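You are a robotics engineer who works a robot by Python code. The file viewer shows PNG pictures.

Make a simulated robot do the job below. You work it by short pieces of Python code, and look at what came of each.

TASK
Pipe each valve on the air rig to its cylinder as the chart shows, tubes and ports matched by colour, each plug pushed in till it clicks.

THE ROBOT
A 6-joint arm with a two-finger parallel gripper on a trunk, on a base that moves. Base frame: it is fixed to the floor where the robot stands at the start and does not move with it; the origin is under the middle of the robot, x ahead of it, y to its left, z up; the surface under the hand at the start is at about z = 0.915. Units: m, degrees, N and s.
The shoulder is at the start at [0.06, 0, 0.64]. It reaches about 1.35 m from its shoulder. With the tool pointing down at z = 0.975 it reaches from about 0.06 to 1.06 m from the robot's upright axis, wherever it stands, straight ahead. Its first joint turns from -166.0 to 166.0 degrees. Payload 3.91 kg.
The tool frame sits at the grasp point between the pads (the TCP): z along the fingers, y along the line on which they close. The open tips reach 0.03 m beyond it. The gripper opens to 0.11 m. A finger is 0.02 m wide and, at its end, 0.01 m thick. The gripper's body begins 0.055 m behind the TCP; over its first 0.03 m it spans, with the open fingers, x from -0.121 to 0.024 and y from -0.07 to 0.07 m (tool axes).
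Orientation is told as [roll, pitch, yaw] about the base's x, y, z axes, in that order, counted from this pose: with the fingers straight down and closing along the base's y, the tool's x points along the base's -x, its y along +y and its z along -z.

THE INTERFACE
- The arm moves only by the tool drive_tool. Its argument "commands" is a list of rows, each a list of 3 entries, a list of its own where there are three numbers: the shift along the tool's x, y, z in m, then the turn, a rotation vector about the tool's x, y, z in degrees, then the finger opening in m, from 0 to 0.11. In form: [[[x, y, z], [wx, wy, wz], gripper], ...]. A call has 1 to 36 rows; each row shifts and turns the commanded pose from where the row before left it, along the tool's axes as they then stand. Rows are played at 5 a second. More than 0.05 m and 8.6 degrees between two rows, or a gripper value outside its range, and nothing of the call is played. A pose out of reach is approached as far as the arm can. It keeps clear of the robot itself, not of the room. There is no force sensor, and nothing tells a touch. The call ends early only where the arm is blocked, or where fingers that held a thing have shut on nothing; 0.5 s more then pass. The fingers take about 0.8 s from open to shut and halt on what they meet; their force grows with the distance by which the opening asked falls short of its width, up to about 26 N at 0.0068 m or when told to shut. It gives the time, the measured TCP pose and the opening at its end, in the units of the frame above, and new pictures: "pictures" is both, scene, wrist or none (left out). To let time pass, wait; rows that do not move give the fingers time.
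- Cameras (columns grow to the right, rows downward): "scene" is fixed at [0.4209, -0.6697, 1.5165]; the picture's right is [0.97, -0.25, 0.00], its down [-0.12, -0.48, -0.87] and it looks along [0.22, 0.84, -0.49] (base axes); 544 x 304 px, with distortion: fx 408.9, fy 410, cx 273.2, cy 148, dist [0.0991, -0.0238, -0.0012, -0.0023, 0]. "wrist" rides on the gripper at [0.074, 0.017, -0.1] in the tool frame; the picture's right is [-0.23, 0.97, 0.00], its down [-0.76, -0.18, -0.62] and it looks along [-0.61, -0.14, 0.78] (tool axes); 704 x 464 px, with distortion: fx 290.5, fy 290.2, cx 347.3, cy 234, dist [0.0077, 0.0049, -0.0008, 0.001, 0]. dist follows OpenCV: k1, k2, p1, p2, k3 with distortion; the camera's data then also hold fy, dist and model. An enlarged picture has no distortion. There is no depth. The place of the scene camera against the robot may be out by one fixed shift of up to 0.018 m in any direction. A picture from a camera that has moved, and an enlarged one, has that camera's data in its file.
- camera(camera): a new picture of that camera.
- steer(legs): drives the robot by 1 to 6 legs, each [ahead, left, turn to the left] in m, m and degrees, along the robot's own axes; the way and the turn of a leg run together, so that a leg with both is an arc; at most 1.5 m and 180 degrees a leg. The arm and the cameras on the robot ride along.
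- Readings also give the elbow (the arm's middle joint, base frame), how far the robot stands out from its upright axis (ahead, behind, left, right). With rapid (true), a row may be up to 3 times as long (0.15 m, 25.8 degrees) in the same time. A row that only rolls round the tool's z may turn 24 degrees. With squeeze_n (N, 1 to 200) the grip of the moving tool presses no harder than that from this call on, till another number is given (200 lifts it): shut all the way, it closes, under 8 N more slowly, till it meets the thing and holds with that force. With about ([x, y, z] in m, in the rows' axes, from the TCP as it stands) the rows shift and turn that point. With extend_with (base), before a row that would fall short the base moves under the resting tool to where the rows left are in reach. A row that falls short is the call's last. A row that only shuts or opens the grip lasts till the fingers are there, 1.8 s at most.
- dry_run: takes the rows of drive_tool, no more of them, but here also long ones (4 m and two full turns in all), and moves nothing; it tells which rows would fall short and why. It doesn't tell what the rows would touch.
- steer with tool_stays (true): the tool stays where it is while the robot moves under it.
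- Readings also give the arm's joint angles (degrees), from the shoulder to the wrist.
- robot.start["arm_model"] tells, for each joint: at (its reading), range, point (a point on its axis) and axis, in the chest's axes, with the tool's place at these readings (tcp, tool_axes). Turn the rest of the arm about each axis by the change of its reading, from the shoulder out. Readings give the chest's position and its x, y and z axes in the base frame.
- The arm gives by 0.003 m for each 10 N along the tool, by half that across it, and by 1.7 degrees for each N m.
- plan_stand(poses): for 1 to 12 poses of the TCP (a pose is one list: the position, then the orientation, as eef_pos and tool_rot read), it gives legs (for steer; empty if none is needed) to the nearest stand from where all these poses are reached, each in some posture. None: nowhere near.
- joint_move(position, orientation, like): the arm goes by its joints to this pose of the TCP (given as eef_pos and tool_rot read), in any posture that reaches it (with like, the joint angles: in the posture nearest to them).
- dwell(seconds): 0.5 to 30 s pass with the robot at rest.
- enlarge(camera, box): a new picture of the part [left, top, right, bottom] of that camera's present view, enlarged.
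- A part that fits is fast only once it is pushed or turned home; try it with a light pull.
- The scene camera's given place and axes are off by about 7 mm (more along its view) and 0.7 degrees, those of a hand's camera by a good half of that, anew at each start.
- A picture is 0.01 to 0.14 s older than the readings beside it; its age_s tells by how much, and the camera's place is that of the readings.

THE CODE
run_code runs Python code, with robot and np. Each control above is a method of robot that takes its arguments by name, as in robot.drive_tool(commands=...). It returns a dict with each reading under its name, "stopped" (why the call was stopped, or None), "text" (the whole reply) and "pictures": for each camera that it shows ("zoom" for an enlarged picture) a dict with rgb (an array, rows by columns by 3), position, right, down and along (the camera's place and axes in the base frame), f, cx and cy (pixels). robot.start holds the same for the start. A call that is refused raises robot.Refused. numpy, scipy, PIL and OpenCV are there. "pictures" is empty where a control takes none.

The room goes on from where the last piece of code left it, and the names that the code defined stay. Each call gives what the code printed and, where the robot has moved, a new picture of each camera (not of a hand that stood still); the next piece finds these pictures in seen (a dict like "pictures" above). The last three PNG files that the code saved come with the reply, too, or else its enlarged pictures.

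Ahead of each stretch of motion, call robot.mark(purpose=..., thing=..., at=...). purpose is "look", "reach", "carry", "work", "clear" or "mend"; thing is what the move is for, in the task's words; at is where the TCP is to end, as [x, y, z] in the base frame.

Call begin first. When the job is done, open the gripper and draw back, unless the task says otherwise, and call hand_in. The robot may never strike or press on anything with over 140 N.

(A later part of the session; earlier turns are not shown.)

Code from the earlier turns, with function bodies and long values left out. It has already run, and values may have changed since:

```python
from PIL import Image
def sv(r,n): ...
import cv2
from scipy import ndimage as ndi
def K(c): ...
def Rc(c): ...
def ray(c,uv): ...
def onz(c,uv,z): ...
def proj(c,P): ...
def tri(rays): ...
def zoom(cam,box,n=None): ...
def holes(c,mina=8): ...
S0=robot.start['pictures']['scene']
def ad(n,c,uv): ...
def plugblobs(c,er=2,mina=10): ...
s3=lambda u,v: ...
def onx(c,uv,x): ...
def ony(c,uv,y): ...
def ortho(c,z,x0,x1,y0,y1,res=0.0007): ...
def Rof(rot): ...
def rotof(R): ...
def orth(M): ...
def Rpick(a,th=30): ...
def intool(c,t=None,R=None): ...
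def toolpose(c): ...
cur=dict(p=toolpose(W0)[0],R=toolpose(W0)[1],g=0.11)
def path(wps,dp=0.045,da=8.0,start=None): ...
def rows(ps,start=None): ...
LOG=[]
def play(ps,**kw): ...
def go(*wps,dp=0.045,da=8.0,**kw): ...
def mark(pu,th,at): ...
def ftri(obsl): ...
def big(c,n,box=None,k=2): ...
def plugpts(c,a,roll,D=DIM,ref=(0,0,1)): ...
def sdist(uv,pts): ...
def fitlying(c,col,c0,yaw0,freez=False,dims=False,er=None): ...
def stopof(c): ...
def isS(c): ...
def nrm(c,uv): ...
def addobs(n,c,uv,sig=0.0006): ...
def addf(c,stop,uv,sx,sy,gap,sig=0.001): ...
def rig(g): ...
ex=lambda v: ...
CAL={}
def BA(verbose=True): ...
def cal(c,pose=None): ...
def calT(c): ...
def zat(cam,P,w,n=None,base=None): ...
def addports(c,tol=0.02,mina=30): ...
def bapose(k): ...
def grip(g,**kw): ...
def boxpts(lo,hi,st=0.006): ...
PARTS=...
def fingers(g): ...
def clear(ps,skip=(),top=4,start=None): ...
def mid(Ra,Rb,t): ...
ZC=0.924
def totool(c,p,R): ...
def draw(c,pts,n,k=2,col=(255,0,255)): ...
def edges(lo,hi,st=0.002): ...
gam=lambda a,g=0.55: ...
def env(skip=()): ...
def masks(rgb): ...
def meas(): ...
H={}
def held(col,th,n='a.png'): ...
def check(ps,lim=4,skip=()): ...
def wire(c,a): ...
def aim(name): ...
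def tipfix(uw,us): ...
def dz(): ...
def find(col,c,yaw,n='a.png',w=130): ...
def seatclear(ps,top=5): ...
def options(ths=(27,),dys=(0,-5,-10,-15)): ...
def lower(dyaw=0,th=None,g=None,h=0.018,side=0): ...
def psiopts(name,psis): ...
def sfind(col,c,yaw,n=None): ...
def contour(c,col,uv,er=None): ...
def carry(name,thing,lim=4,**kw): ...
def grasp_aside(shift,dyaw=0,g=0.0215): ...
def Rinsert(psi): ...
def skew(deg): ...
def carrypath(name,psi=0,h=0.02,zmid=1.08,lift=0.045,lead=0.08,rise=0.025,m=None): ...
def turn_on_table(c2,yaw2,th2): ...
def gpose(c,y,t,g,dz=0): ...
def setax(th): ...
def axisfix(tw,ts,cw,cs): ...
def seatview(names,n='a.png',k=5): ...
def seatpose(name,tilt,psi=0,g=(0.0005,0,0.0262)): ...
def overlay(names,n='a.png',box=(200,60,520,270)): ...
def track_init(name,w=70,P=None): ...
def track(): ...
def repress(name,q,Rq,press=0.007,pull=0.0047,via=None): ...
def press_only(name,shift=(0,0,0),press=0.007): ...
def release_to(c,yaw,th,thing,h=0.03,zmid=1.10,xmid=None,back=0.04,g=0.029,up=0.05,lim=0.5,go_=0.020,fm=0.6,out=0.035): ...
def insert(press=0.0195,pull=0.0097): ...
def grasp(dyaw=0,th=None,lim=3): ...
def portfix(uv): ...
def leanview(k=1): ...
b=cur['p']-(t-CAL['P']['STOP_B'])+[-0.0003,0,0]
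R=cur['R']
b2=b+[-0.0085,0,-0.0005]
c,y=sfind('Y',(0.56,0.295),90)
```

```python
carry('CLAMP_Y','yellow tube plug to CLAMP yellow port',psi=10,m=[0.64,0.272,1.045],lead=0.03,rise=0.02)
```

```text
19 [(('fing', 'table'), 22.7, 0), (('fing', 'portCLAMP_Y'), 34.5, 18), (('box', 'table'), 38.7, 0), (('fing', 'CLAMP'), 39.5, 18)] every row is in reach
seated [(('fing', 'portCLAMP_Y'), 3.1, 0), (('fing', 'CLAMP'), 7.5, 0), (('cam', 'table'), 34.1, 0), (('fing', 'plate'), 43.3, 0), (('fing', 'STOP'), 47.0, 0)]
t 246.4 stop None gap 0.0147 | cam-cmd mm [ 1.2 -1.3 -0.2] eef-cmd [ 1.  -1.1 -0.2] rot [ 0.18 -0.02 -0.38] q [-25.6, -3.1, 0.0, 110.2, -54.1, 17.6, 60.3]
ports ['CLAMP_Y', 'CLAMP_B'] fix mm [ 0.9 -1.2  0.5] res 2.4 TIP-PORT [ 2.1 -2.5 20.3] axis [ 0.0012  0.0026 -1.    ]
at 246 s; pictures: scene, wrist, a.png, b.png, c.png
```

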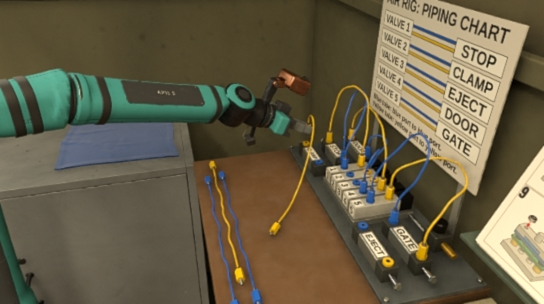

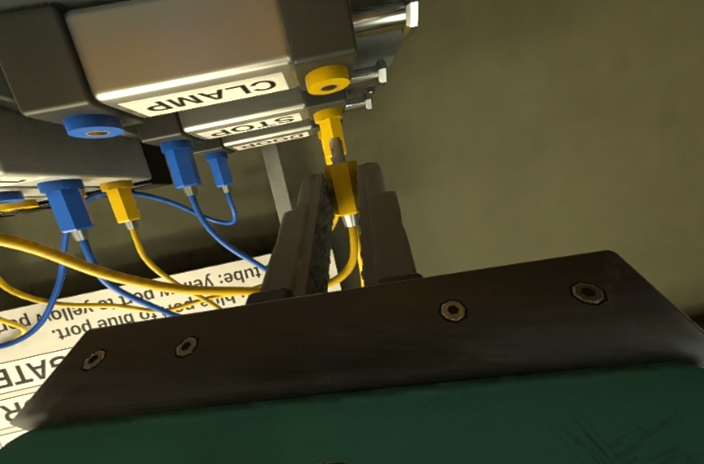

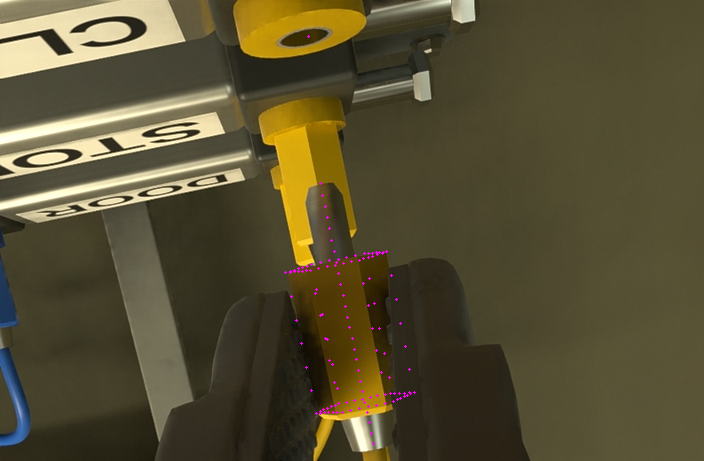

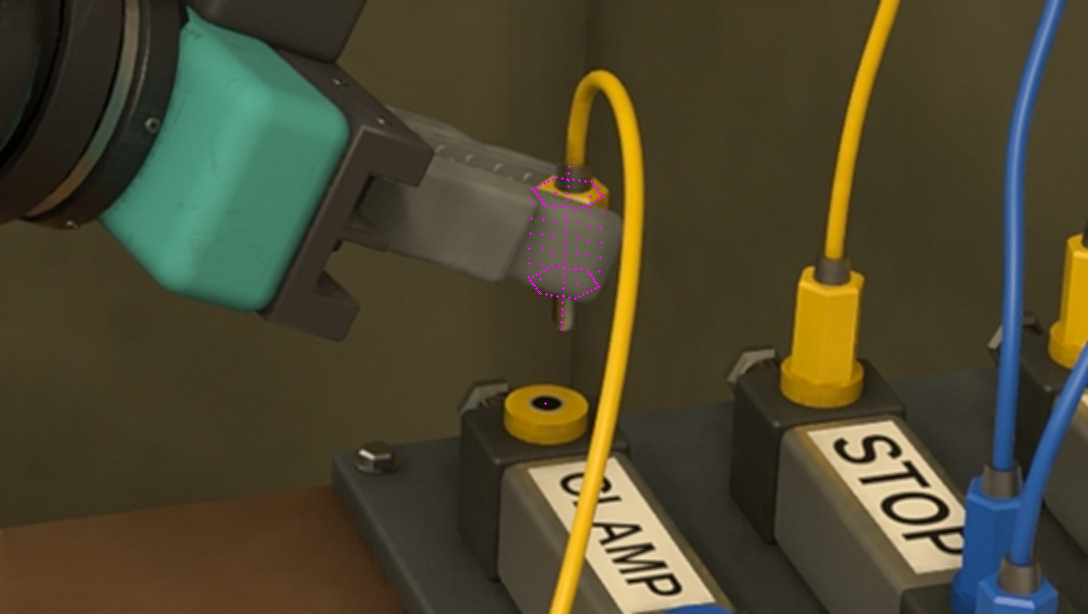

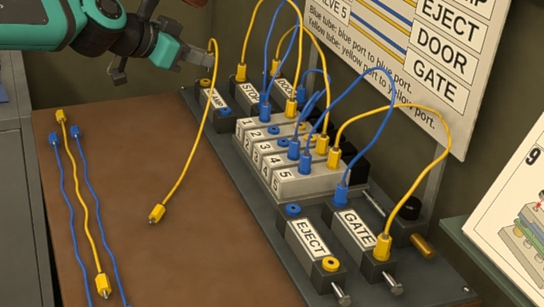

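```python
z=zat('wrist',CAL['P']['STOP_B']+[0,0,0.008],118);imSB=gam(z['rgb'],.7)
portfix((304.5,37));tipfix((322,183),(565,328))
insert()
c,y=sfind('Y',onz(cal(S0),(275,228),ZC),-130)
H.update(c=c,yaw=np.radians(y));options((27,),(0,))
Image.fromarray(imSB).save('c.png')
```

```text
camera shift [-0.0223  0.4523  0.0219]
tip-port [ 3.3 -1.7 20.1] [0.0001, 0.0001]
t 247.6 stop None gap 0.0147 | cam-cmd mm [ 0.7 -1.2  0.8] eef-cmd [ 2.  -1.3  1. ] rot [ 0.35 -0.1  -0.5 ] q [-25.8, -2.7, 0.0, 112.5, -62.3, 16.3, 69.1]
t 248.5 stop None gap 0.0147 | cam-cmd mm [-0.1 -0.1  6.1] eef-cmd [ 0.5 -2.6  6.1] rot [ 0.28 -0.61 -0.27] q [-25.8, -2.4, 0.0, 113.4, -67.5, 15.6, 74.2]
t 249.4 stop None gap 0.0147 | cam-cmd mm [ 1.5 -0.1 -2.1] eef-cmd [ 0.5 -0.9 -3.3] rot [-0.06  0.42 -0.36] q [-25.8, -2.4, 0.0, 112.9, -62.3, 16.2, 69.0]
give mm: entry 1.1 press 6.4 pull -2.5; depth pressed 13.1 pulled 12.2 plug moved (array([ 0.47, -0.  ,  0.21]), 0.98)
scene [ 0.5988 -0.0009  0.924 ] -127.5 1.13
27 0 [(('fing', 'table'), 0.7, 0), (('box', 'table'), 13.4, 0), (('box', 'plate'), 24.3, 0), (('box', 'valves'), 41.3, 0)]
at 249 s; pictures: scene, wrist, a.png, b.png, c.png
```

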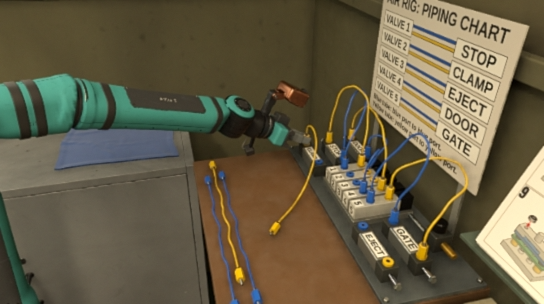

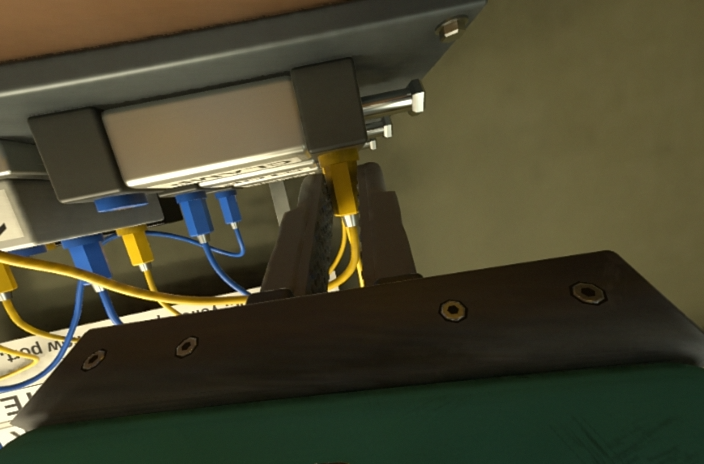

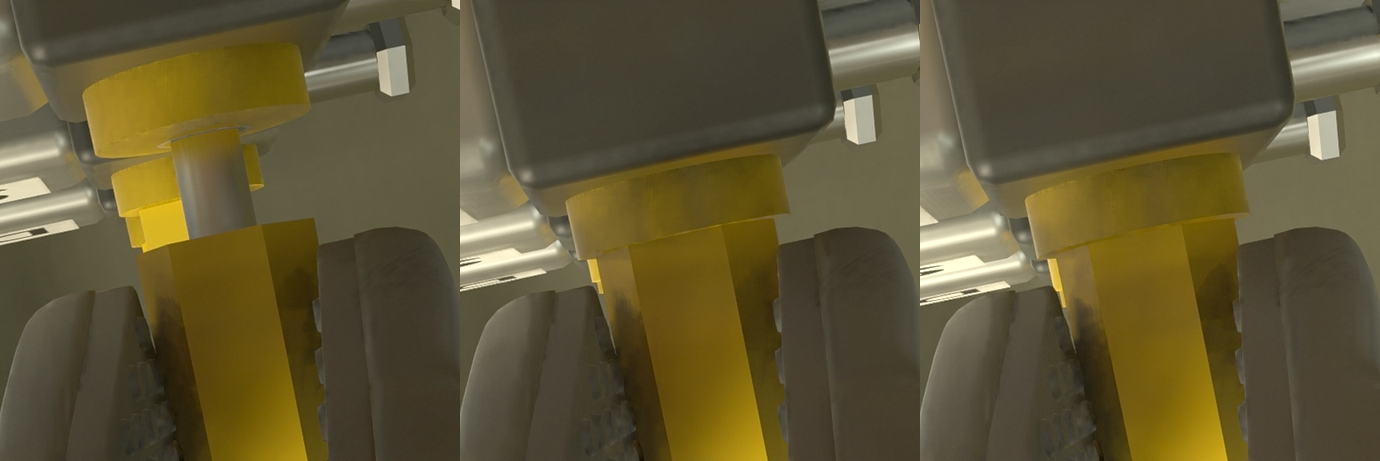

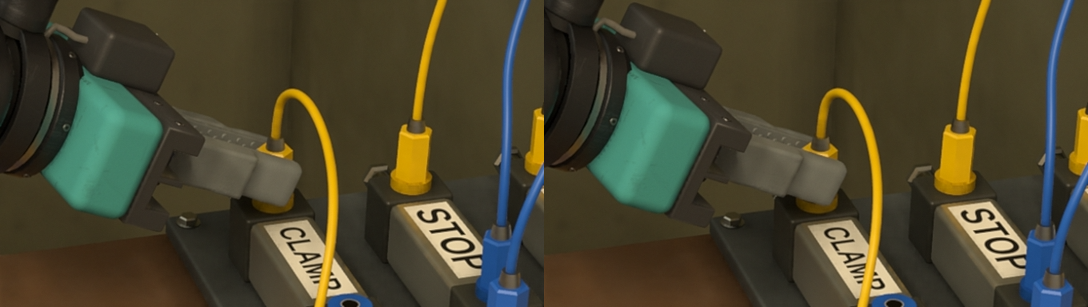

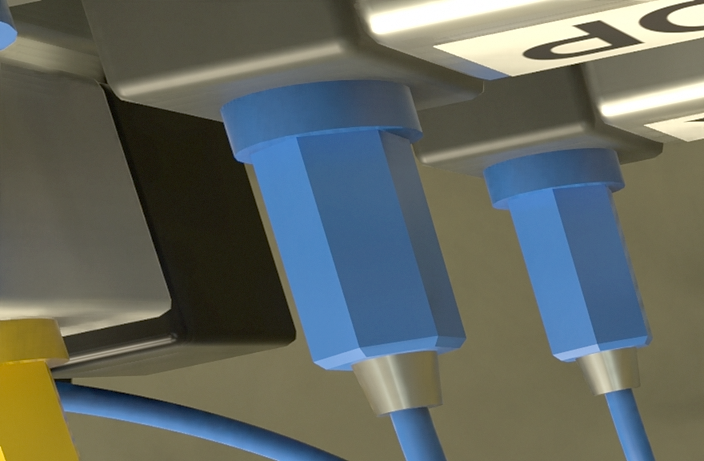

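```python
release_to(c,y,28,'other plug of the yellow tube of CLAMP',zmid=1.08,back=0.04,up=0.05,out=0.05)
find('Y',c,y)
assert H['res']<1.6
H['c'][2]=np.clip((ZC+H['zfree'])/2,0.9235,0.924)
grasp()
zoom('scene',[230,60,450,260],'b.png');
```

```text
16 [(('fing', 'portCLAMP_Y'), 8.1, 0), (('fing', 'CLAMP'), 12.4, 0), (('fing', 'table'), 30.5, 15), (('cam', 'table'), 39.0, 0)] every row is in reach
t 250.0 stop None gap 0.0196 | cam-cmd mm [ 1.   0.5 -0.5] eef-cmd [ 0.6 -1.  -0.9] rot [-0.26  0.12 -0.39] q [-25.9, -2.4, 0.0, 113.2, -64.7, 16.2, 71.2]
t 254.1 stop None gap 0.0298 | cam-cmd mm [-1.7  0.3 -0.2] eef-cmd [-0.4 -0.4 -0.2] rot [ 0.33  0.3  -0.23] q [-7.8, 1.6, 0.0, 100.6, -18.9, 98.0, -43.7]
plug [ 0.5978 -0.0005  0.924 ] yaw -129.0 res 1.08 free z [ 0.5976 -0.0004  0.9259] 0.3
[(('fing', 'table'), 0.5, 0), (('box', 'table'), 10.9, 0), (('box', 'plate'), 21.9, 0), (('box', 'valves'), 37.9, 0)]
t 255.1 stop None gap 0.0298 | cam-cmd mm [-0.  -2.1 -1.5] eef-cmd [-1.4 -1.6 -0. ] rot [ 0.2   0.28 -0.39] q [-7.7, 2.3, 0.0, 103.1, -18.4, 95.5, -41.4]
plug [ 0.5979 -0.0018  0.924 ] yaw -129.8 res 0.5 free z [ 0.5979 -0.0017  0.9246] 0.3
before closing [0.0006 0.0003 0.026 ] -0.8308121342458037
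t 256.3 stop None gap 0.0147 | cam-cmd mm [-0.6  0.2 -0.9] eef-cmd [ 0.1 -0.5 -1.5] rot [ 0.32  0.37 -0.43] q [-7.7, 2.3, 0.0, 103.0, -18.4, 95.6, -41.3]
in hand [ 1.   0.1 25.7] yaw err -0.1 res 2.03
at 256 s; pictures: scene, wrist, a.png, c.png, b.png
```

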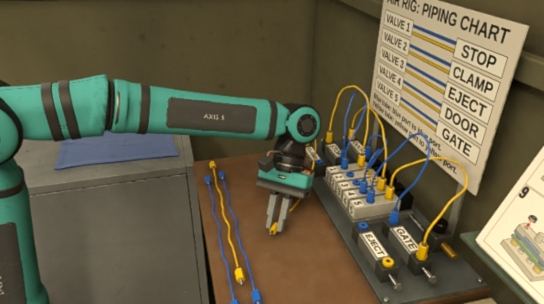

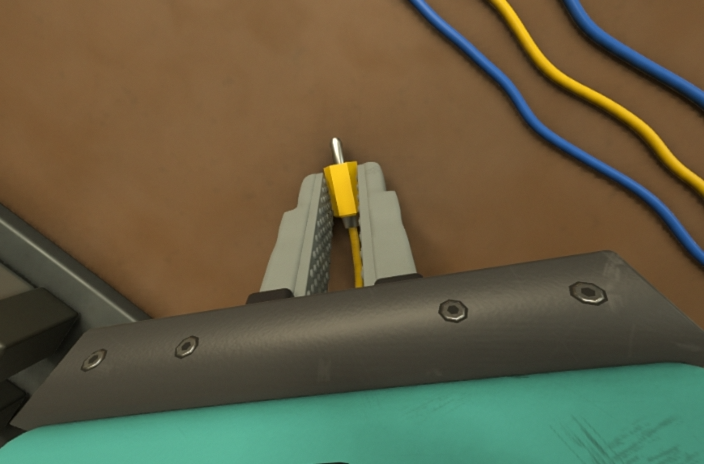

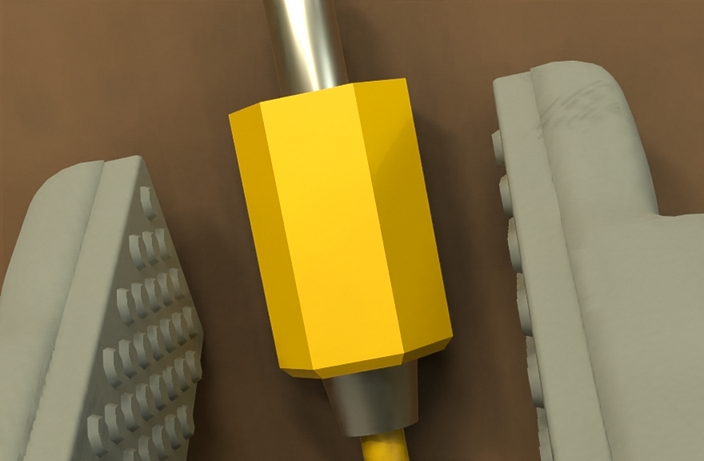

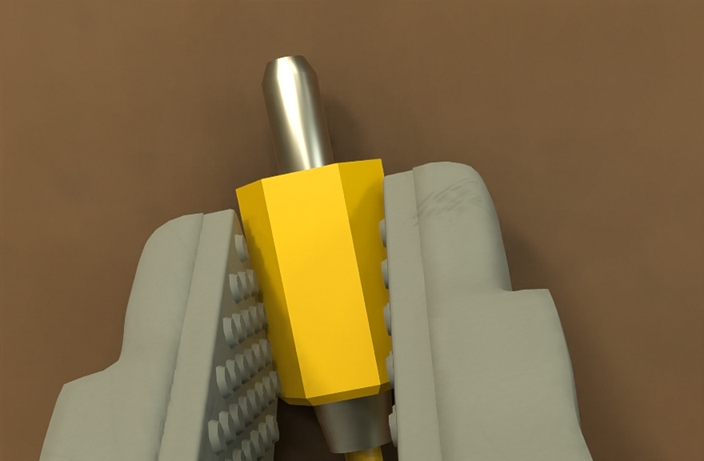

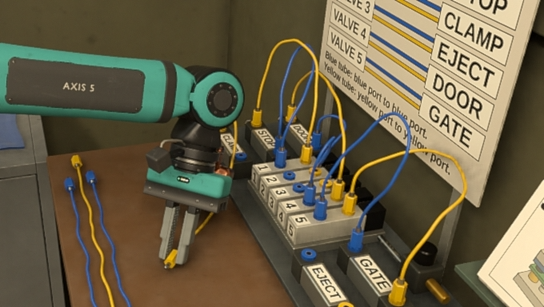

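```python
def logq(q0,q3): return [l for l in LOG if abs(l['q'][0]-q0)<0.051 and abs(l['q'][3]-q3)<0.051][0]['cam']
cA=cal(logq(-11.2,105.1));others=[cal(logq(-10.0,99.4)),cal(logq(-1.0,105.4)),cal(logq(2.6,105.5)),cal(logq(8.5,107.9))]
DT=[ndi.distance_transform_edt(~masks(c['rgb'])[0])-ndi.distance_transform_edt(masks(c['rgb'])[0]).clip(0,3) for c in others]
mA=masks(cA['rgb'])[0];pts=[]
for v in(290,270,250,230,210,190,170,150,135,122):
    xs=np.nonzero(mA[v,195:275])[0]+195;pts.append((xs.mean(),v))
for u in(280,295,310,325):
    ys=np.nonzero(mA[98:130,u])[0]+98;pts.append((u,ys.mean()))
TB=[]
for uv in pts:
    o,d=ray(cA,uv);S=np.arange(0.10,0.22,0.0005);P=o+S[:,None]*d;cost=0
    for c_,dt in zip(others,DT):
        w=proj(c_,P);cost=cost+ndi.map_coordinates(dt,[w[:,1],w[:,0]],order=1,mode='nearest').clip(-3,12)
    TB.append(P[cost.argmin()]);print(np.round((P[cost.argmin()]-CAL['P']['V2_Y'])*1e3,1),round(cost.min(),1))
```

```text
[ -8.5 -41.3  78.6] 46.6
[ -2.9 -37.1  70.4] -2.7
[ -0.6 -31.7  61. ] -12.0
[  1.6 -27.   51.5] -12.0
[  1.8 -22.3  41.8] -11.9
[  1.7 -17.9  32.4] -11.9
[  1.3 -12.7  23.4] -11.9
[ 1.1 -6.8 15. ] -11.8
[ 2.  -1.7  8.9] -10.0
[-1.3  6.5  5.2] -4.2
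[ 4.3 10.8  0.8] -12.0
[-43.1  29.5  13. ] -10.7
[19.7 22.6 -1.6] -12.0
[27.  28.8  0.9] -12.0
at 256 s; pictures: none, as the robot has not moved
```

```python
import inspect
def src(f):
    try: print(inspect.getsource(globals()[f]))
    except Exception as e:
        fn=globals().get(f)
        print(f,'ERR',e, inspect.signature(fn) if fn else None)
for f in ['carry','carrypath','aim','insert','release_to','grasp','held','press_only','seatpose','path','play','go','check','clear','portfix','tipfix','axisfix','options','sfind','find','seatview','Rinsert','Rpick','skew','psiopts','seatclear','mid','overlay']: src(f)
print(cur, {k:(v if not isinstance(v,(dict,list)) else '...') for k,v in H.items()})
```

```text
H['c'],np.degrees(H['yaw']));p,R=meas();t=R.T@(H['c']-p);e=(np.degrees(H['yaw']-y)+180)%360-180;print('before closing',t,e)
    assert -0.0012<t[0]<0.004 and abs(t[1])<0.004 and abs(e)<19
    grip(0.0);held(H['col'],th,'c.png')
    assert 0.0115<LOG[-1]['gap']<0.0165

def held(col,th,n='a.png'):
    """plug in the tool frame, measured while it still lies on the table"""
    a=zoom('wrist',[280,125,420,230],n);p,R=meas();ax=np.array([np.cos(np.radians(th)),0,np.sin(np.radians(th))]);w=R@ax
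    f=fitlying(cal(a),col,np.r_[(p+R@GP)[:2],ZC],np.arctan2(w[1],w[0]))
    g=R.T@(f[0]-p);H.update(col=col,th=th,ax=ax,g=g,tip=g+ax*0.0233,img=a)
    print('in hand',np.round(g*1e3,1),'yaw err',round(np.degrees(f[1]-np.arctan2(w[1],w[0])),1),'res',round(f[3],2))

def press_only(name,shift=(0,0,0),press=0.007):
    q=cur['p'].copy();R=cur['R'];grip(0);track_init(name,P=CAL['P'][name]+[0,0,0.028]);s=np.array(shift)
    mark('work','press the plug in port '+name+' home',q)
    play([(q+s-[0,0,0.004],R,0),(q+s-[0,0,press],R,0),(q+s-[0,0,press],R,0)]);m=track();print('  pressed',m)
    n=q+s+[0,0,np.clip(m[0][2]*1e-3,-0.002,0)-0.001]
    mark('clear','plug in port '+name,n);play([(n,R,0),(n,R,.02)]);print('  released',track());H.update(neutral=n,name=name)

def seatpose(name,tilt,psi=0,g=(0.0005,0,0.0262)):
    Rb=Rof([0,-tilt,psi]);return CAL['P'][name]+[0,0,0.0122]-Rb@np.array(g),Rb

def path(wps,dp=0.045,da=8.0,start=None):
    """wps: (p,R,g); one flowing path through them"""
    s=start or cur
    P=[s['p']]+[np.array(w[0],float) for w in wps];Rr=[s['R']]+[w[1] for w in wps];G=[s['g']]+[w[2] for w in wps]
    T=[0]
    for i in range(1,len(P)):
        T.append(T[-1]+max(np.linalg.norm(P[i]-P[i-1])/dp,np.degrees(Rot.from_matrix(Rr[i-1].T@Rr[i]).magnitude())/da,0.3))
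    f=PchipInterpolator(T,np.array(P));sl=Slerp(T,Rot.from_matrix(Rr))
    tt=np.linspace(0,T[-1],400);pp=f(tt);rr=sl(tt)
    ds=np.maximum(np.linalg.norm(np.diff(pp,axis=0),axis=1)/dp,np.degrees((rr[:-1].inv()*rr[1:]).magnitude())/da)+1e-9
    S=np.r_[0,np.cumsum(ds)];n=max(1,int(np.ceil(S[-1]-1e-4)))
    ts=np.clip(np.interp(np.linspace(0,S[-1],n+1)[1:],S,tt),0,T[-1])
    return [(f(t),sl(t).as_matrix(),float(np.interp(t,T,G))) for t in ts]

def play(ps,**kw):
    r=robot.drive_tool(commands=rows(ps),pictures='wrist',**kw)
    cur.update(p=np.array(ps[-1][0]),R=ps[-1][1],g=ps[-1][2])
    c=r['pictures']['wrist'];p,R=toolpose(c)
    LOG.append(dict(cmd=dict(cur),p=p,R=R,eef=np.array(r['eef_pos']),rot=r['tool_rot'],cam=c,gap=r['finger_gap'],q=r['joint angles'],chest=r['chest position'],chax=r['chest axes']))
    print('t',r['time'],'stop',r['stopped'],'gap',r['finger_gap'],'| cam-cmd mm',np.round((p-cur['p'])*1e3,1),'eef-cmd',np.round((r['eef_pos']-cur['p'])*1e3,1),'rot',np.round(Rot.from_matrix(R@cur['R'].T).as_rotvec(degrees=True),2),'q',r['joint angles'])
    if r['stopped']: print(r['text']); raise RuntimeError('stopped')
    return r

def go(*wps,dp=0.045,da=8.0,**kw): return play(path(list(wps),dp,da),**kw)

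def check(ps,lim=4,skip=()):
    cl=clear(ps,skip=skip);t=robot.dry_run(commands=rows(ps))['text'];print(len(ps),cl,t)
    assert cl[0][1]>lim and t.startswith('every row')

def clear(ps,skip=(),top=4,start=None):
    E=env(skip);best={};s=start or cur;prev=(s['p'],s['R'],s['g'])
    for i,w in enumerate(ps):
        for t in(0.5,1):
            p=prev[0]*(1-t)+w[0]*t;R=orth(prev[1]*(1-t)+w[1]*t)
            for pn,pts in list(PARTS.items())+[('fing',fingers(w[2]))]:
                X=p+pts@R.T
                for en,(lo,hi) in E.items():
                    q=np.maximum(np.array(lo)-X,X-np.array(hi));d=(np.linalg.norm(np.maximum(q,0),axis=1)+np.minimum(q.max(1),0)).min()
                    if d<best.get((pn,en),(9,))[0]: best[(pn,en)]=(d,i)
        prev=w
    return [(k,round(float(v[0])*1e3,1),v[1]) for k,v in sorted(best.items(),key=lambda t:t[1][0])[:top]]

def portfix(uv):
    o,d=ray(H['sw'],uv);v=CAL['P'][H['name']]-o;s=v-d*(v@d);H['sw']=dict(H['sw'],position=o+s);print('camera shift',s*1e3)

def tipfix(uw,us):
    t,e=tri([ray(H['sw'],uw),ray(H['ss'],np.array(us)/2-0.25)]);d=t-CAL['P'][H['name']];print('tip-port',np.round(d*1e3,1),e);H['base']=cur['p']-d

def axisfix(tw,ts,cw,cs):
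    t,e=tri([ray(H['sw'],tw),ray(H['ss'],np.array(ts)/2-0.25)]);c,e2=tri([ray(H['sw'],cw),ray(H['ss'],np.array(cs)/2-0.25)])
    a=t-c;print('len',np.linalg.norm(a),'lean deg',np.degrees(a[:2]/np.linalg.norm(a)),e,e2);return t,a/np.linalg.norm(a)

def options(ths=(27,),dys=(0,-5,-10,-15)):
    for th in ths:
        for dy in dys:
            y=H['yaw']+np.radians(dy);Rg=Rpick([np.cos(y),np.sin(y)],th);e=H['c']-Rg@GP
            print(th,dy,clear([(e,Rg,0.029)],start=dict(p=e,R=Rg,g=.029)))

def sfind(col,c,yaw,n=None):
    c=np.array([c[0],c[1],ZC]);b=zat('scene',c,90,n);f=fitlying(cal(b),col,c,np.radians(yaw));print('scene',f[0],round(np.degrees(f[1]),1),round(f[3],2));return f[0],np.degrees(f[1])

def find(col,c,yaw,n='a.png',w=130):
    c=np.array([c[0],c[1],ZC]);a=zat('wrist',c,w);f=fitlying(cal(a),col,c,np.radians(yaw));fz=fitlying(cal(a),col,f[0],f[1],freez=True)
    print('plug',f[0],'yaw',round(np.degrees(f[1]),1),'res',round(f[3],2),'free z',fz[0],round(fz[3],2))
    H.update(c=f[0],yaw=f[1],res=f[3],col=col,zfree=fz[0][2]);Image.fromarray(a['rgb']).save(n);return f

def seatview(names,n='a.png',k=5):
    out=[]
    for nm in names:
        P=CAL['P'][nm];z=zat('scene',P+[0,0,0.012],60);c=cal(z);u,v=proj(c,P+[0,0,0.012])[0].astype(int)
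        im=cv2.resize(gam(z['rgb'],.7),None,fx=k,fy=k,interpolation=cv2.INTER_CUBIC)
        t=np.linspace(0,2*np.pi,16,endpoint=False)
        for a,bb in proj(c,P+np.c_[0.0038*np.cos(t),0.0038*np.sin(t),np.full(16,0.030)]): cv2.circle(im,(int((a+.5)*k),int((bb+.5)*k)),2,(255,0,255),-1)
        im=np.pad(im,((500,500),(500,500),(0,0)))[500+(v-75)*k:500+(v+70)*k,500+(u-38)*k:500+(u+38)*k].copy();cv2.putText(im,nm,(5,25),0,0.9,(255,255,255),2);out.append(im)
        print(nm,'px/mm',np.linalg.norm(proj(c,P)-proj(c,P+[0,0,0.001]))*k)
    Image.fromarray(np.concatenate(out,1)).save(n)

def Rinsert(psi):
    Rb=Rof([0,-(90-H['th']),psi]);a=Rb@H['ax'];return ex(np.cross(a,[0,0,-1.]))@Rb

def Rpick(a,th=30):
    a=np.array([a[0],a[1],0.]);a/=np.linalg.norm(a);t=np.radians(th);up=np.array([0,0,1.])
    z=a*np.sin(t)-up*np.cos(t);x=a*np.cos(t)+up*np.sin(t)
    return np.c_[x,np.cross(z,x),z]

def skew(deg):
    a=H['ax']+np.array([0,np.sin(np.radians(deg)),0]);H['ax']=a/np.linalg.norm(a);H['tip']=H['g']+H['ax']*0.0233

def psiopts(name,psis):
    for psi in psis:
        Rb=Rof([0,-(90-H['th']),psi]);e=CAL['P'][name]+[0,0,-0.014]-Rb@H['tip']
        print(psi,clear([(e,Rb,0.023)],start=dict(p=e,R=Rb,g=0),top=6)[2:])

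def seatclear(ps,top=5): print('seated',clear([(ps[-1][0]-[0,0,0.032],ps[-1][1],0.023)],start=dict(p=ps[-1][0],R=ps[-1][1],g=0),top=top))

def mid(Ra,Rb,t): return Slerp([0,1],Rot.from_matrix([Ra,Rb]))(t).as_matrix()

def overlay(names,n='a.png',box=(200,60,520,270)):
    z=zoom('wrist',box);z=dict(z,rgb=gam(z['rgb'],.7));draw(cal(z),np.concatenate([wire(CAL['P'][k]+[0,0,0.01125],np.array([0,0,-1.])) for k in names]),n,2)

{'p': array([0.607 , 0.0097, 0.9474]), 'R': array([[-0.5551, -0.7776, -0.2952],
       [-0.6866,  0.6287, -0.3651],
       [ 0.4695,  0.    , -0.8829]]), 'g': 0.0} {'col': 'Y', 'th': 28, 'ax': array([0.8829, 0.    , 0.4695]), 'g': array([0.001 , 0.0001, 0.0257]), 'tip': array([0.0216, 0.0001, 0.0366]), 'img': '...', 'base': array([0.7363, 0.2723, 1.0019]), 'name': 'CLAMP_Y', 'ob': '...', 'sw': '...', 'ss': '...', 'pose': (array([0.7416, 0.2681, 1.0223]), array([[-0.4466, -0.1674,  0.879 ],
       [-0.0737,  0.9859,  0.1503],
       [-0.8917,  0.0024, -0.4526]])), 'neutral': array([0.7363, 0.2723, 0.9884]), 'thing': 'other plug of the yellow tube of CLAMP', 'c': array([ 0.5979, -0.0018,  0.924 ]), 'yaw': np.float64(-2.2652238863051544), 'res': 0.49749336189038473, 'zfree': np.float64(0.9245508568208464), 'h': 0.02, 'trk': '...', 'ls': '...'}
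at 256 s; pictures: none, as the robot has not moved
```

```python
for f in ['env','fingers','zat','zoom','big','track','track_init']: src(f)
print({k:(v.min(0),v.max(0)) for k,v in PARTS.items()})
z=zat('scene',CAL['P']['V2_Y']+[0,0,0.02],110);big(dict(z,rgb=gam(z['rgb'],.7)),'a.png') if False else Image.fromarray(cv2.resize(gam(z['rgb'],.7),None,fx=2,fy=2,interpolation=cv2.INTER_CUBIC)).save('a.png')
c=robot.camera(camera='scene')['pictures']['scene'];Image.fromarray(cv2.resize(gam(c['rgb'],.8),None,fx=2.5,fy=2.5,interpolation=cv2.INTER_CUBIC)).save('b.png')
c=robot.camera(camera='wrist')['pictures']['wrist'];Image.fromarray(c['rgb']).save('c.png')
```

```text
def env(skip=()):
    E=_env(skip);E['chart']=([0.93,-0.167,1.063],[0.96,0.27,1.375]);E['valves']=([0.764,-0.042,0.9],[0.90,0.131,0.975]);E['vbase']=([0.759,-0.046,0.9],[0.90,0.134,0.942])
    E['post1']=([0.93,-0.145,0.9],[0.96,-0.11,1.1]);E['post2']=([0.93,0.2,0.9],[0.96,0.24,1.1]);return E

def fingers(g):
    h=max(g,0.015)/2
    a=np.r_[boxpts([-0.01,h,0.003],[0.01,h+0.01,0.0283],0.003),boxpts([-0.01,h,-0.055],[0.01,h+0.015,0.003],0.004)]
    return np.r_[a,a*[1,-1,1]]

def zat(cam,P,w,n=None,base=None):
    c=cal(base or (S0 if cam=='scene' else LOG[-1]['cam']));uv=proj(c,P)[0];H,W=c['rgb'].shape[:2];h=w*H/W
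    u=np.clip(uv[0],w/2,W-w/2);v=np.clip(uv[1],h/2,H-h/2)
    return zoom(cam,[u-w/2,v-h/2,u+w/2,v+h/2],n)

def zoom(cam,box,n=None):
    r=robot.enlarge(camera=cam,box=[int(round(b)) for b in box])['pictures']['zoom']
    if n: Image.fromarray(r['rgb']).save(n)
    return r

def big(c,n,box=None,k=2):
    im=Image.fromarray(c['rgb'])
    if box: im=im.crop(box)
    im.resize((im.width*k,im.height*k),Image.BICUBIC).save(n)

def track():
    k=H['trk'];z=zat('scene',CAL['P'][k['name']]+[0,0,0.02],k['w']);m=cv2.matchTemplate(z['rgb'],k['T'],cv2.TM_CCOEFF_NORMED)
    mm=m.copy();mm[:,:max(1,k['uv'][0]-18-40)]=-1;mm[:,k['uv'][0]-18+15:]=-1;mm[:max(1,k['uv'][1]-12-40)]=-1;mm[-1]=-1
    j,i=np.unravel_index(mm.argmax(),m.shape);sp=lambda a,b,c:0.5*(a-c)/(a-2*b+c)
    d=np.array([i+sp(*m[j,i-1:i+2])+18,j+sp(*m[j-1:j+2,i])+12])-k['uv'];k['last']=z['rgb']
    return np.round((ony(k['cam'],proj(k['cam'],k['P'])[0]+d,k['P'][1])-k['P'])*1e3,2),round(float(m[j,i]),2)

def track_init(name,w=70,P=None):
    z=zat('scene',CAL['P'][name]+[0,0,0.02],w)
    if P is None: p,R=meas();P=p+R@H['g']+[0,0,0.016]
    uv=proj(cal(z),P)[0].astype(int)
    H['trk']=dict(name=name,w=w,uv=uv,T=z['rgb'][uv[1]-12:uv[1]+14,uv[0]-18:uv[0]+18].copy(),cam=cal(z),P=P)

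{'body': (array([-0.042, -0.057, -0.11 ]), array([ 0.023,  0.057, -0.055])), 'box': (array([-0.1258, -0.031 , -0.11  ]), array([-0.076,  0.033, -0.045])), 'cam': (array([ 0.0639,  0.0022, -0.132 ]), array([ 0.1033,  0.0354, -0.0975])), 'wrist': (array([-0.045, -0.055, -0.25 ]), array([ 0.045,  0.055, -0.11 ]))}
at 256 s; pictures: a.png, b.png, c.png
```

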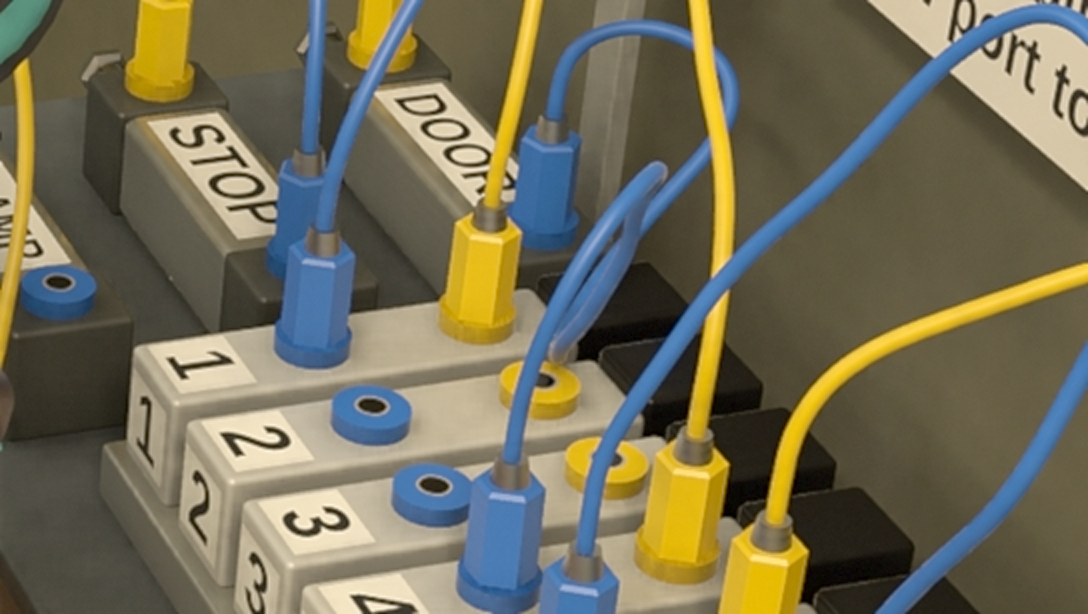

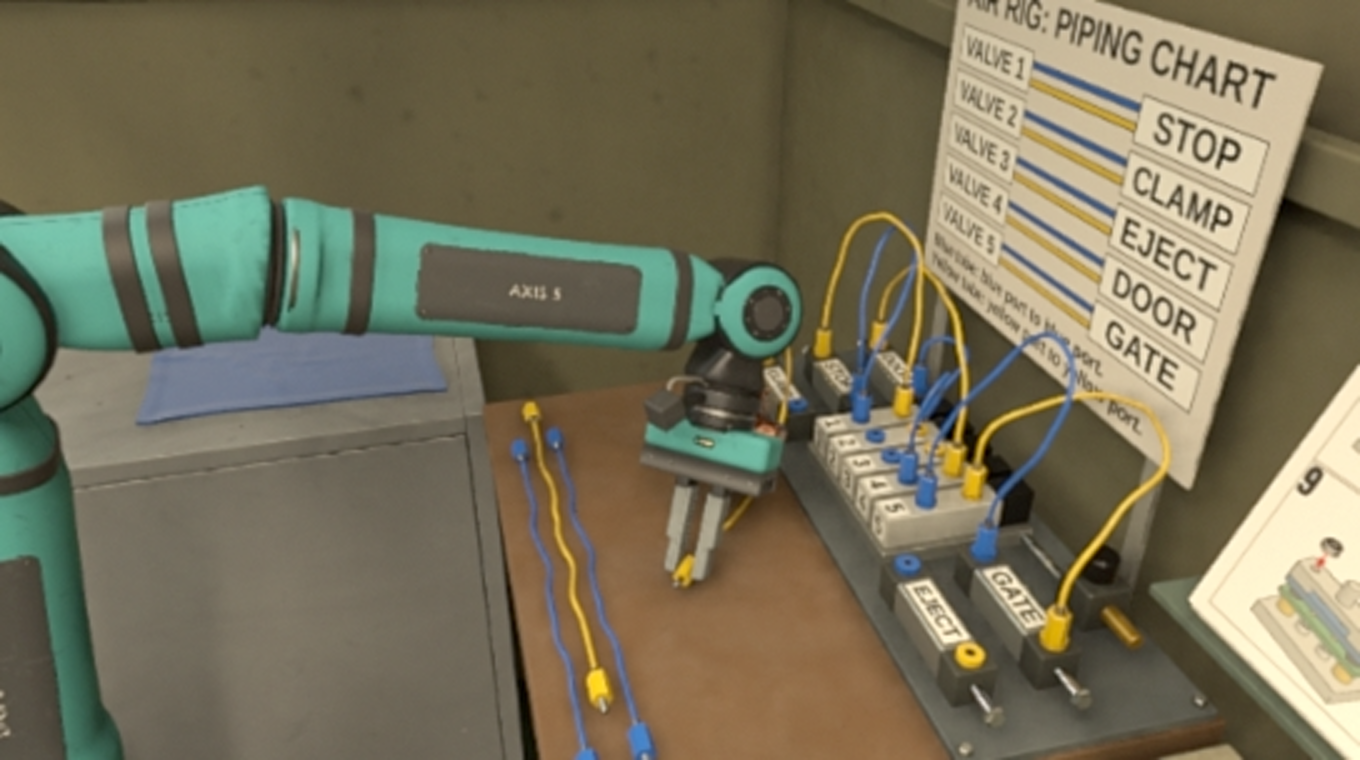

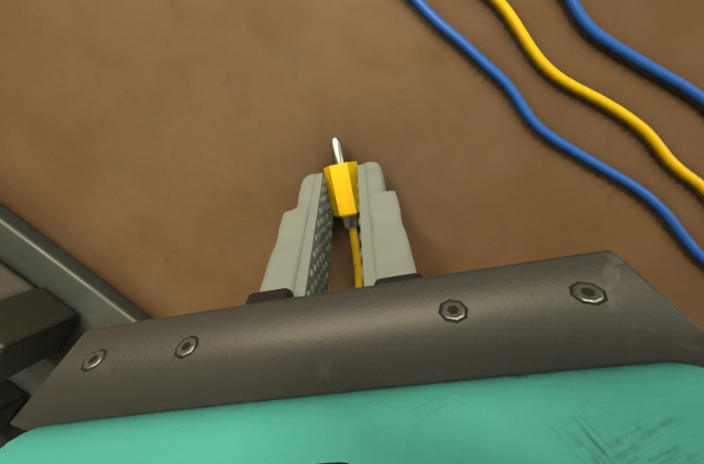

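```python
psiopts('V2_Y',(-10,-5,0,5,10,15))
def lowpath(name,psi,dx=-0.016,h=0.006,m=None,lead=0.07,rise=0.03,lift=0.045):
    Ra=cur['R'];Rb=Rinsert(psi);hd=np.array([np.cos(np.radians(psi)),np.sin(np.radians(psi)),0])
    hov=CAL['P'][name]+[0,0,h]+hd*dx-Rb@H['tip'];H['h']=h;pre=hov-hd*lead+[0,0,rise]
    a=path([(cur['p']+[0,0,lift],mid(Ra,Rb,0.04),0),(np.array(m),mid(Ra,Rb,0.58),0),(pre,Rb,0)])
    return a+path([(hov,Rb,0)],dp=0.028,start=dict(p=pre,R=Rb,g=0))
for psi in (0,5,10):
    ps=lowpath('V2_Y',psi,m=[0.665,0.04,1.075]);print(psi,len(ps),clear(ps,top=6),robot.dry_run(commands=rows(ps))['text'][:200])
    e=ps[-1];print('   push',clear([(e[0]+[0.034,0,-0.002],e[1],0)],start=dict(p=e[0],R=e[1],g=0),top=6))
```

```text
-10 [(('fing', 'portV2_Y'), 2.0, 0), (('fing', 'plugV1_Y'), 3.6, 0), (('fing', 'portV1_Y'), 4.3, 0), (('fing', 'valves'), 4.7, 0)]
-5 [(('fing', 'portV2_Y'), 2.3, 0), (('fing', 'portV1_Y'), 4.3, 0), (('fing', 'portV3_Y'), 4.6, 0), (('fing', 'plugV1_Y'), 4.6, 0)]
0 [(('fing', 'portV3_Y'), 4.3, 0), (('fing', 'portV1_Y'), 4.4, 0), (('fing', 'valves'), 4.7, 0), (('fing', 'plugV1_Y'), 5.4, 0)]
5 [(('fing', 'portV3_Y'), 4.2, 0), (('fing', 'portV1_Y'), 4.7, 0), (('fing', 'valves'), 4.7, 0), (('fing', 'plugV1_Y'), 4.9, 0)]
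10 [(('fing', 'plugV1_Y'), 4.5, 0), (('fing', 'valves'), 4.7, 0), (('fing', 'portV1_Y'), 5.1, 0), (('fing', 'plugV1_B'), 6.3, 0)]
15 [(('fing', 'plugV1_Y'), 4.2, 0), (('fing', 'valves'), 4.7, 0), (('fing', 'portV1_Y'), 5.7, 0), (('fing', 'plugV1_B'), 8.8, 0)]
0 17 [(('fing', 'plugV1_B'), 8.3, 16), (('fing', 'neckV1_B'), 9.4, 16), (('fing', 'plugV1_Y'), 11.5, 16), (('fing', 'neckV1_Y'), 15.5, 16), (('fing', 'table'), 21.5, 0), (('fing', 'portV2_Y'), 22.0, 16)] every row is in reach
   push [(('fing', 'plugV1_Y'), 6.7, 0), (('fing', 'neckV1_Y'), 9.4, 0), (('fing', 'neckV1_B'), 9.5, 0), (('fing', 'plugV1_B'), 12.1, 0), (('body', 'neckV1_B'), 17.6, 0), (('fing', 'portV2_Y'), 19.1, 0)]
5 16 [(('fing', 'plugV1_B'), 10.7, 15), (('fing', 'neckV1_B'), 12.9, 15), (('fing', 'plugV1_Y'), 13.2, 15), (('fing', 'neckV1_Y'), 16.8, 15), (('fing', 'portV2_Y'), 21.7, 15), (('fing', 'portV3_Y'), 22.5, 15)] every row is in reach
   push [(('fing', 'plugV1_Y'), 9.5, 0), (('fing', 'neckV1_Y'), 12.5, 0), (('body', 'neckV4_B'), 12.7, 0), (('fing', 'plugV1_B'), 13.6, 0), (('fing', 'neckV1_B'), 14.4, 0), (('fing', 'portV2_Y'), 19.1, 0)]
10 16 [(('fing', 'plugV1_B'), 13.7, 15), (('fing', 'plugV1_Y'), 15.0, 15), (('fing', 'neckV1_B'), 16.2, 15), (('fing', 'neckV1_Y'), 18.2, 15), (('fing', 'portV2_Y'), 21.5, 15), (('fing', 'portV3_Y'), 21.6, 15)] every row is in reach
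   push [(('body', 'neckV4_B'), 7.8, 0), (('fing', 'plugV1_Y'), 12.3, 0), (('fing', 'plugV1_B'), 15.8, 0), (('fing', 'neckV1_Y'), 15.8, 0), (('fing', 'portV2_Y'), 18.9, 0), (('fing', 'neckV1_B'), 19.0, 0)]
at 256 s; pictures: scene, wrist
```

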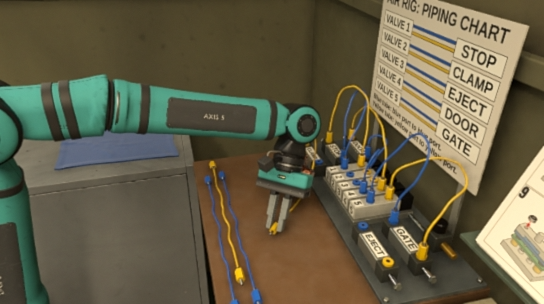

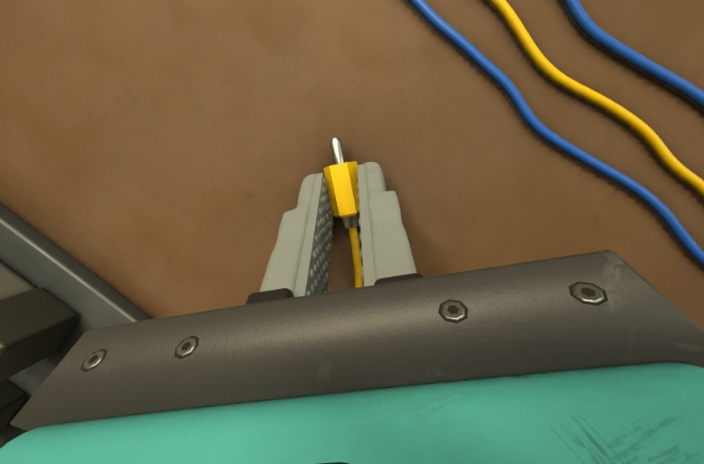

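```python
ps=lowpath('V2_Y',5,m=[0.665,0.04,1.075]);check(ps)
mark('carry','other plug of the yellow tube of CLAMP, to the yellow port of valve 2',CAL['P']['V2_Y']-ps[-1][1]@H['tip']);play(ps);aim('V2_Y');zoom('scene',[255,70,445,250],'c.png')
```

```text
16 [(('fing', 'plugV1_B'), 10.7, 15), (('fing', 'neckV1_B'), 12.9, 15), (('fing', 'plugV1_Y'), 13.2, 15), (('fing', 'neckV1_Y'), 16.8, 15)] every row is in reach
t 260.1 stop None gap 0.0147 | cam-cmd mm [-0.3 -1.  -0.4] eef-cmd [-2.9 -1.1 -1.3] rot [-0.01  0.12 -0.28] q [-6.0, -1.3, 0.0, 108.2, -6.3, 11.1, 6.9]
ports ['V2_Y', 'V2_B', 'V3_Y', 'V3_B'] fix mm [ 0.6 -0.1  0.4] res 1.2 TIP-PORT [-17.   -2.7   5.6] axis [-0.001   0.0001 -1.    ]
at 260 s; pictures: scene, wrist, a.png, b.png, c.png
```

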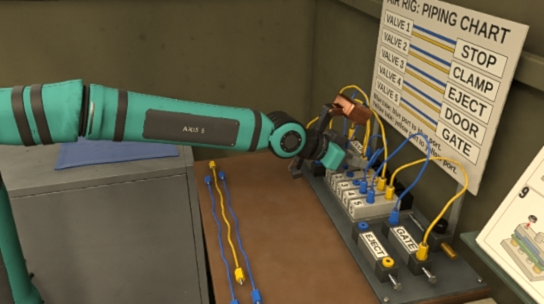

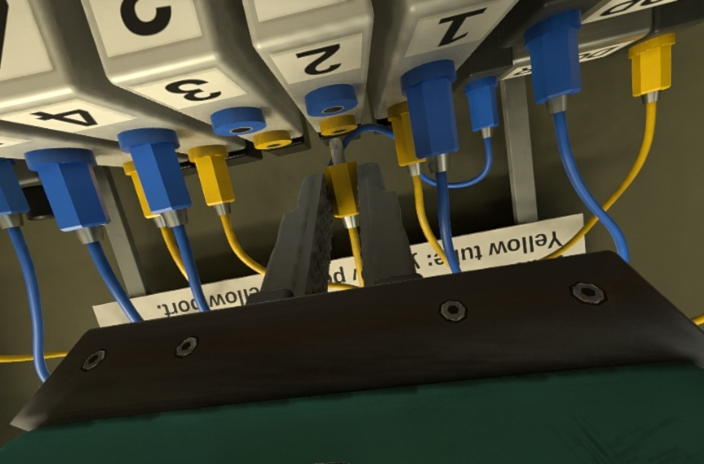

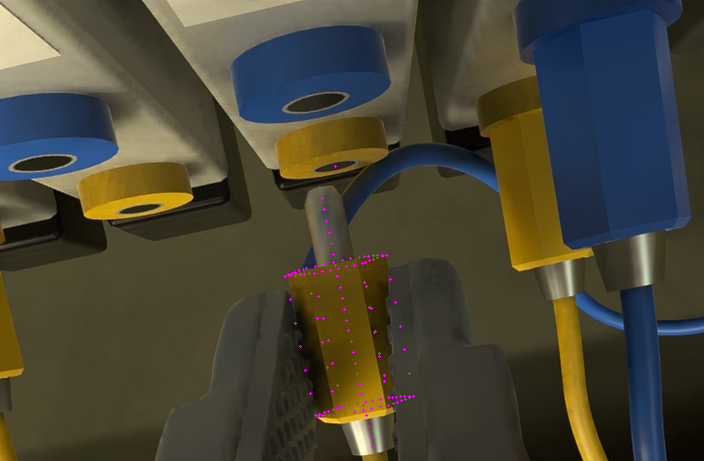

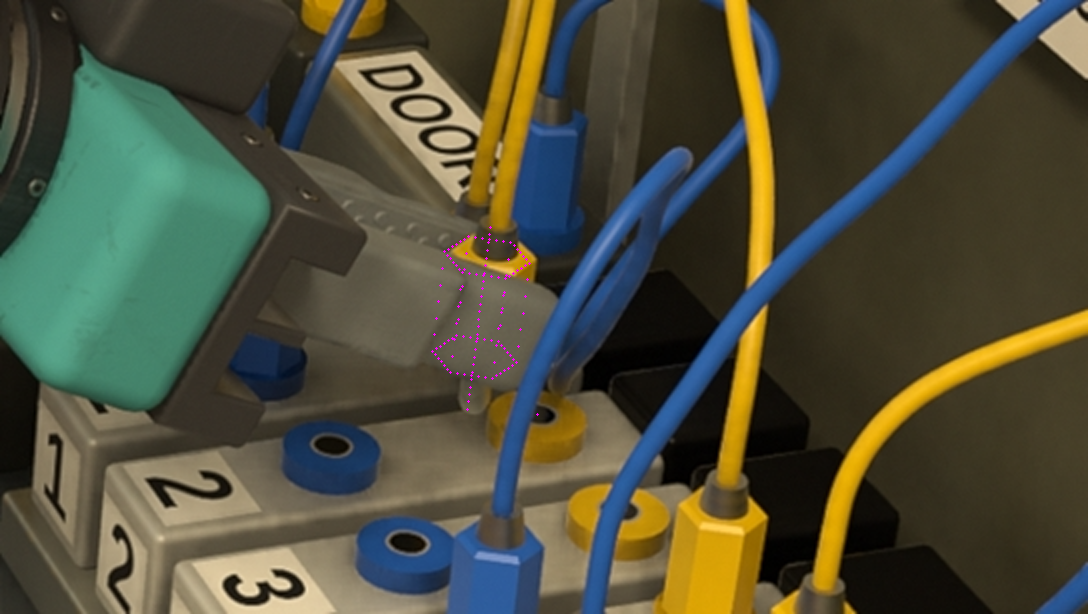

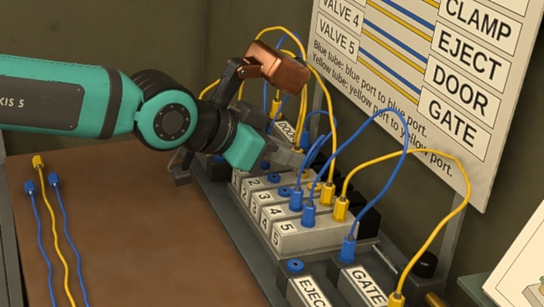

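```python
portfix((335,166));tipfix((322,186),(474,410))
b=H['base'];R=cur['R']
mark('work','ease the blue tube back from the yellow port of valve 2',b+[0.017,0,0.003])
play([(b+[-0.004,0,0.003],R,0),(b+[0.008,0,0.003],R,0),(b+[0.017,0,0.003],R,0)])
def two(name,dz_=0.025):
    a=zoom('wrist',[260,75,430,230]);Image.fromarray(gam(a['rgb'],.7)).save('a.png')
    z=zat('scene',CAL['P'][name]+[0,0,dz_],90);Image.fromarray(cv2.resize(gam(z['rgb'],.7),None,fx=2,fy=2,interpolation=cv2.INTER_CUBIC)).save('b.png');return a,z
two('V2_Y');
```

```text
camera shift [-0.0019 -0.0022 -0.0105]
tip-port [-15.3  -2.4   5.1] [0.0002, 0.0002]
t 261.3 stop None gap 0.0147 | cam-cmd mm [-0.8 -1.5 -1. ] eef-cmd [ 0.  -1.6 -1. ] rot [ 0.03  0.18 -0.26] q [-5.9, 1.8, 0.0, 105.0, -5.6, 11.2, 6.1]
at 261 s; pictures: scene, wrist, a.png, b.png
```

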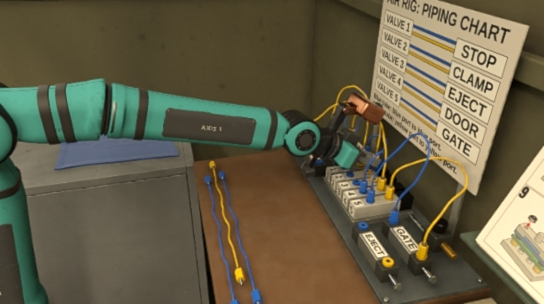

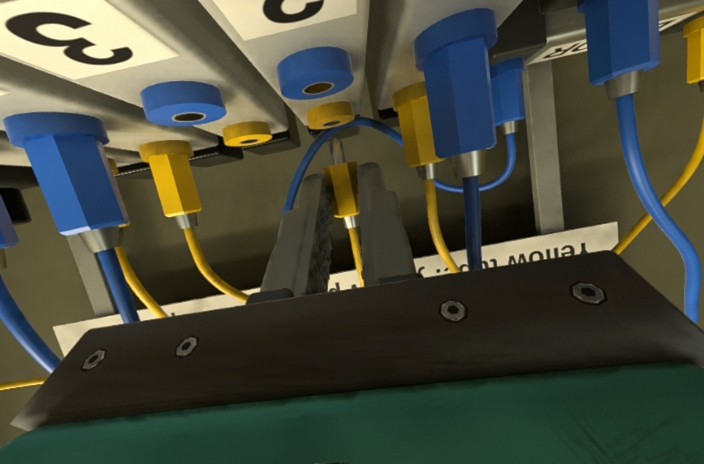

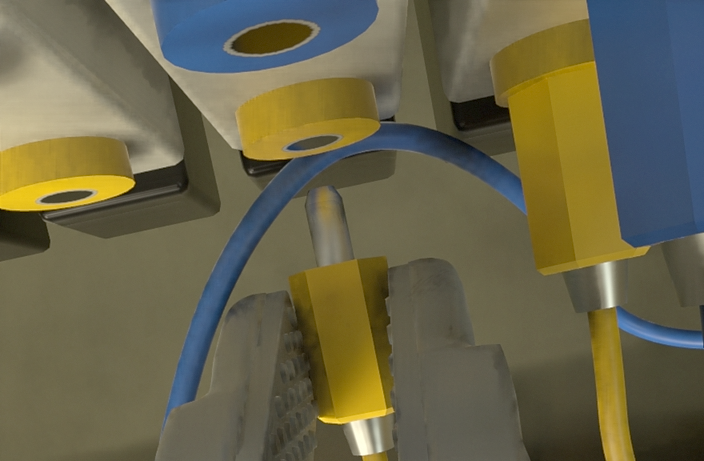

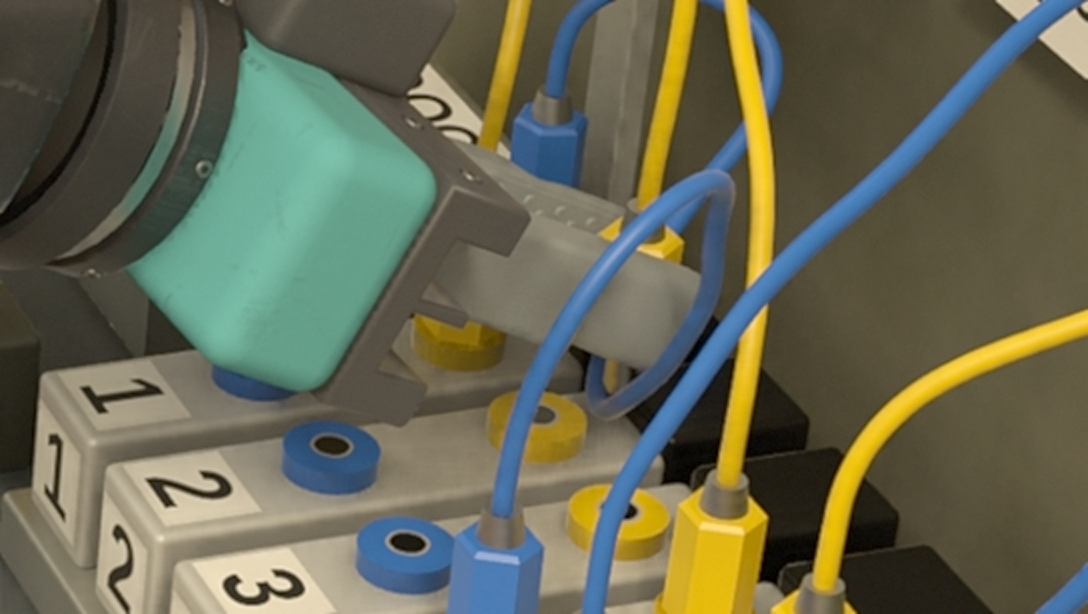

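```python
mark('carry','other plug of the yellow tube of CLAMP, to the yellow port of valve 2',b+[0,0,0.003])
play([(b+[0.008,0,0.003],R,0),(b+[0,0,0.003],R,0)]);b_old=b.copy();aim('V2_Y');print((H['base']-b_old)*1e3)
```

```text
t 262.1 stop None gap 0.0147 | cam-cmd mm [-0.3 -2.1 -1.1] eef-cmd [ 0.4 -2.8 -2.8] rot [ 0.03  0.05 -0.31] q [-6.0, 0.3, 0.0, 106.7, -6.1, 10.9, 6.6]
ports ['V2_Y', 'V2_B', 'V3_Y', 'V3_B'] fix mm [0.4 0.2 0.7] res 1.4 TIP-PORT [-0.2 -1.4  2.6] axis [-0.0009  0.0004 -1.    ]
[0.2282 1.3543 0.3518]
at 262 s; pictures: scene, wrist, a.png, b.png
```

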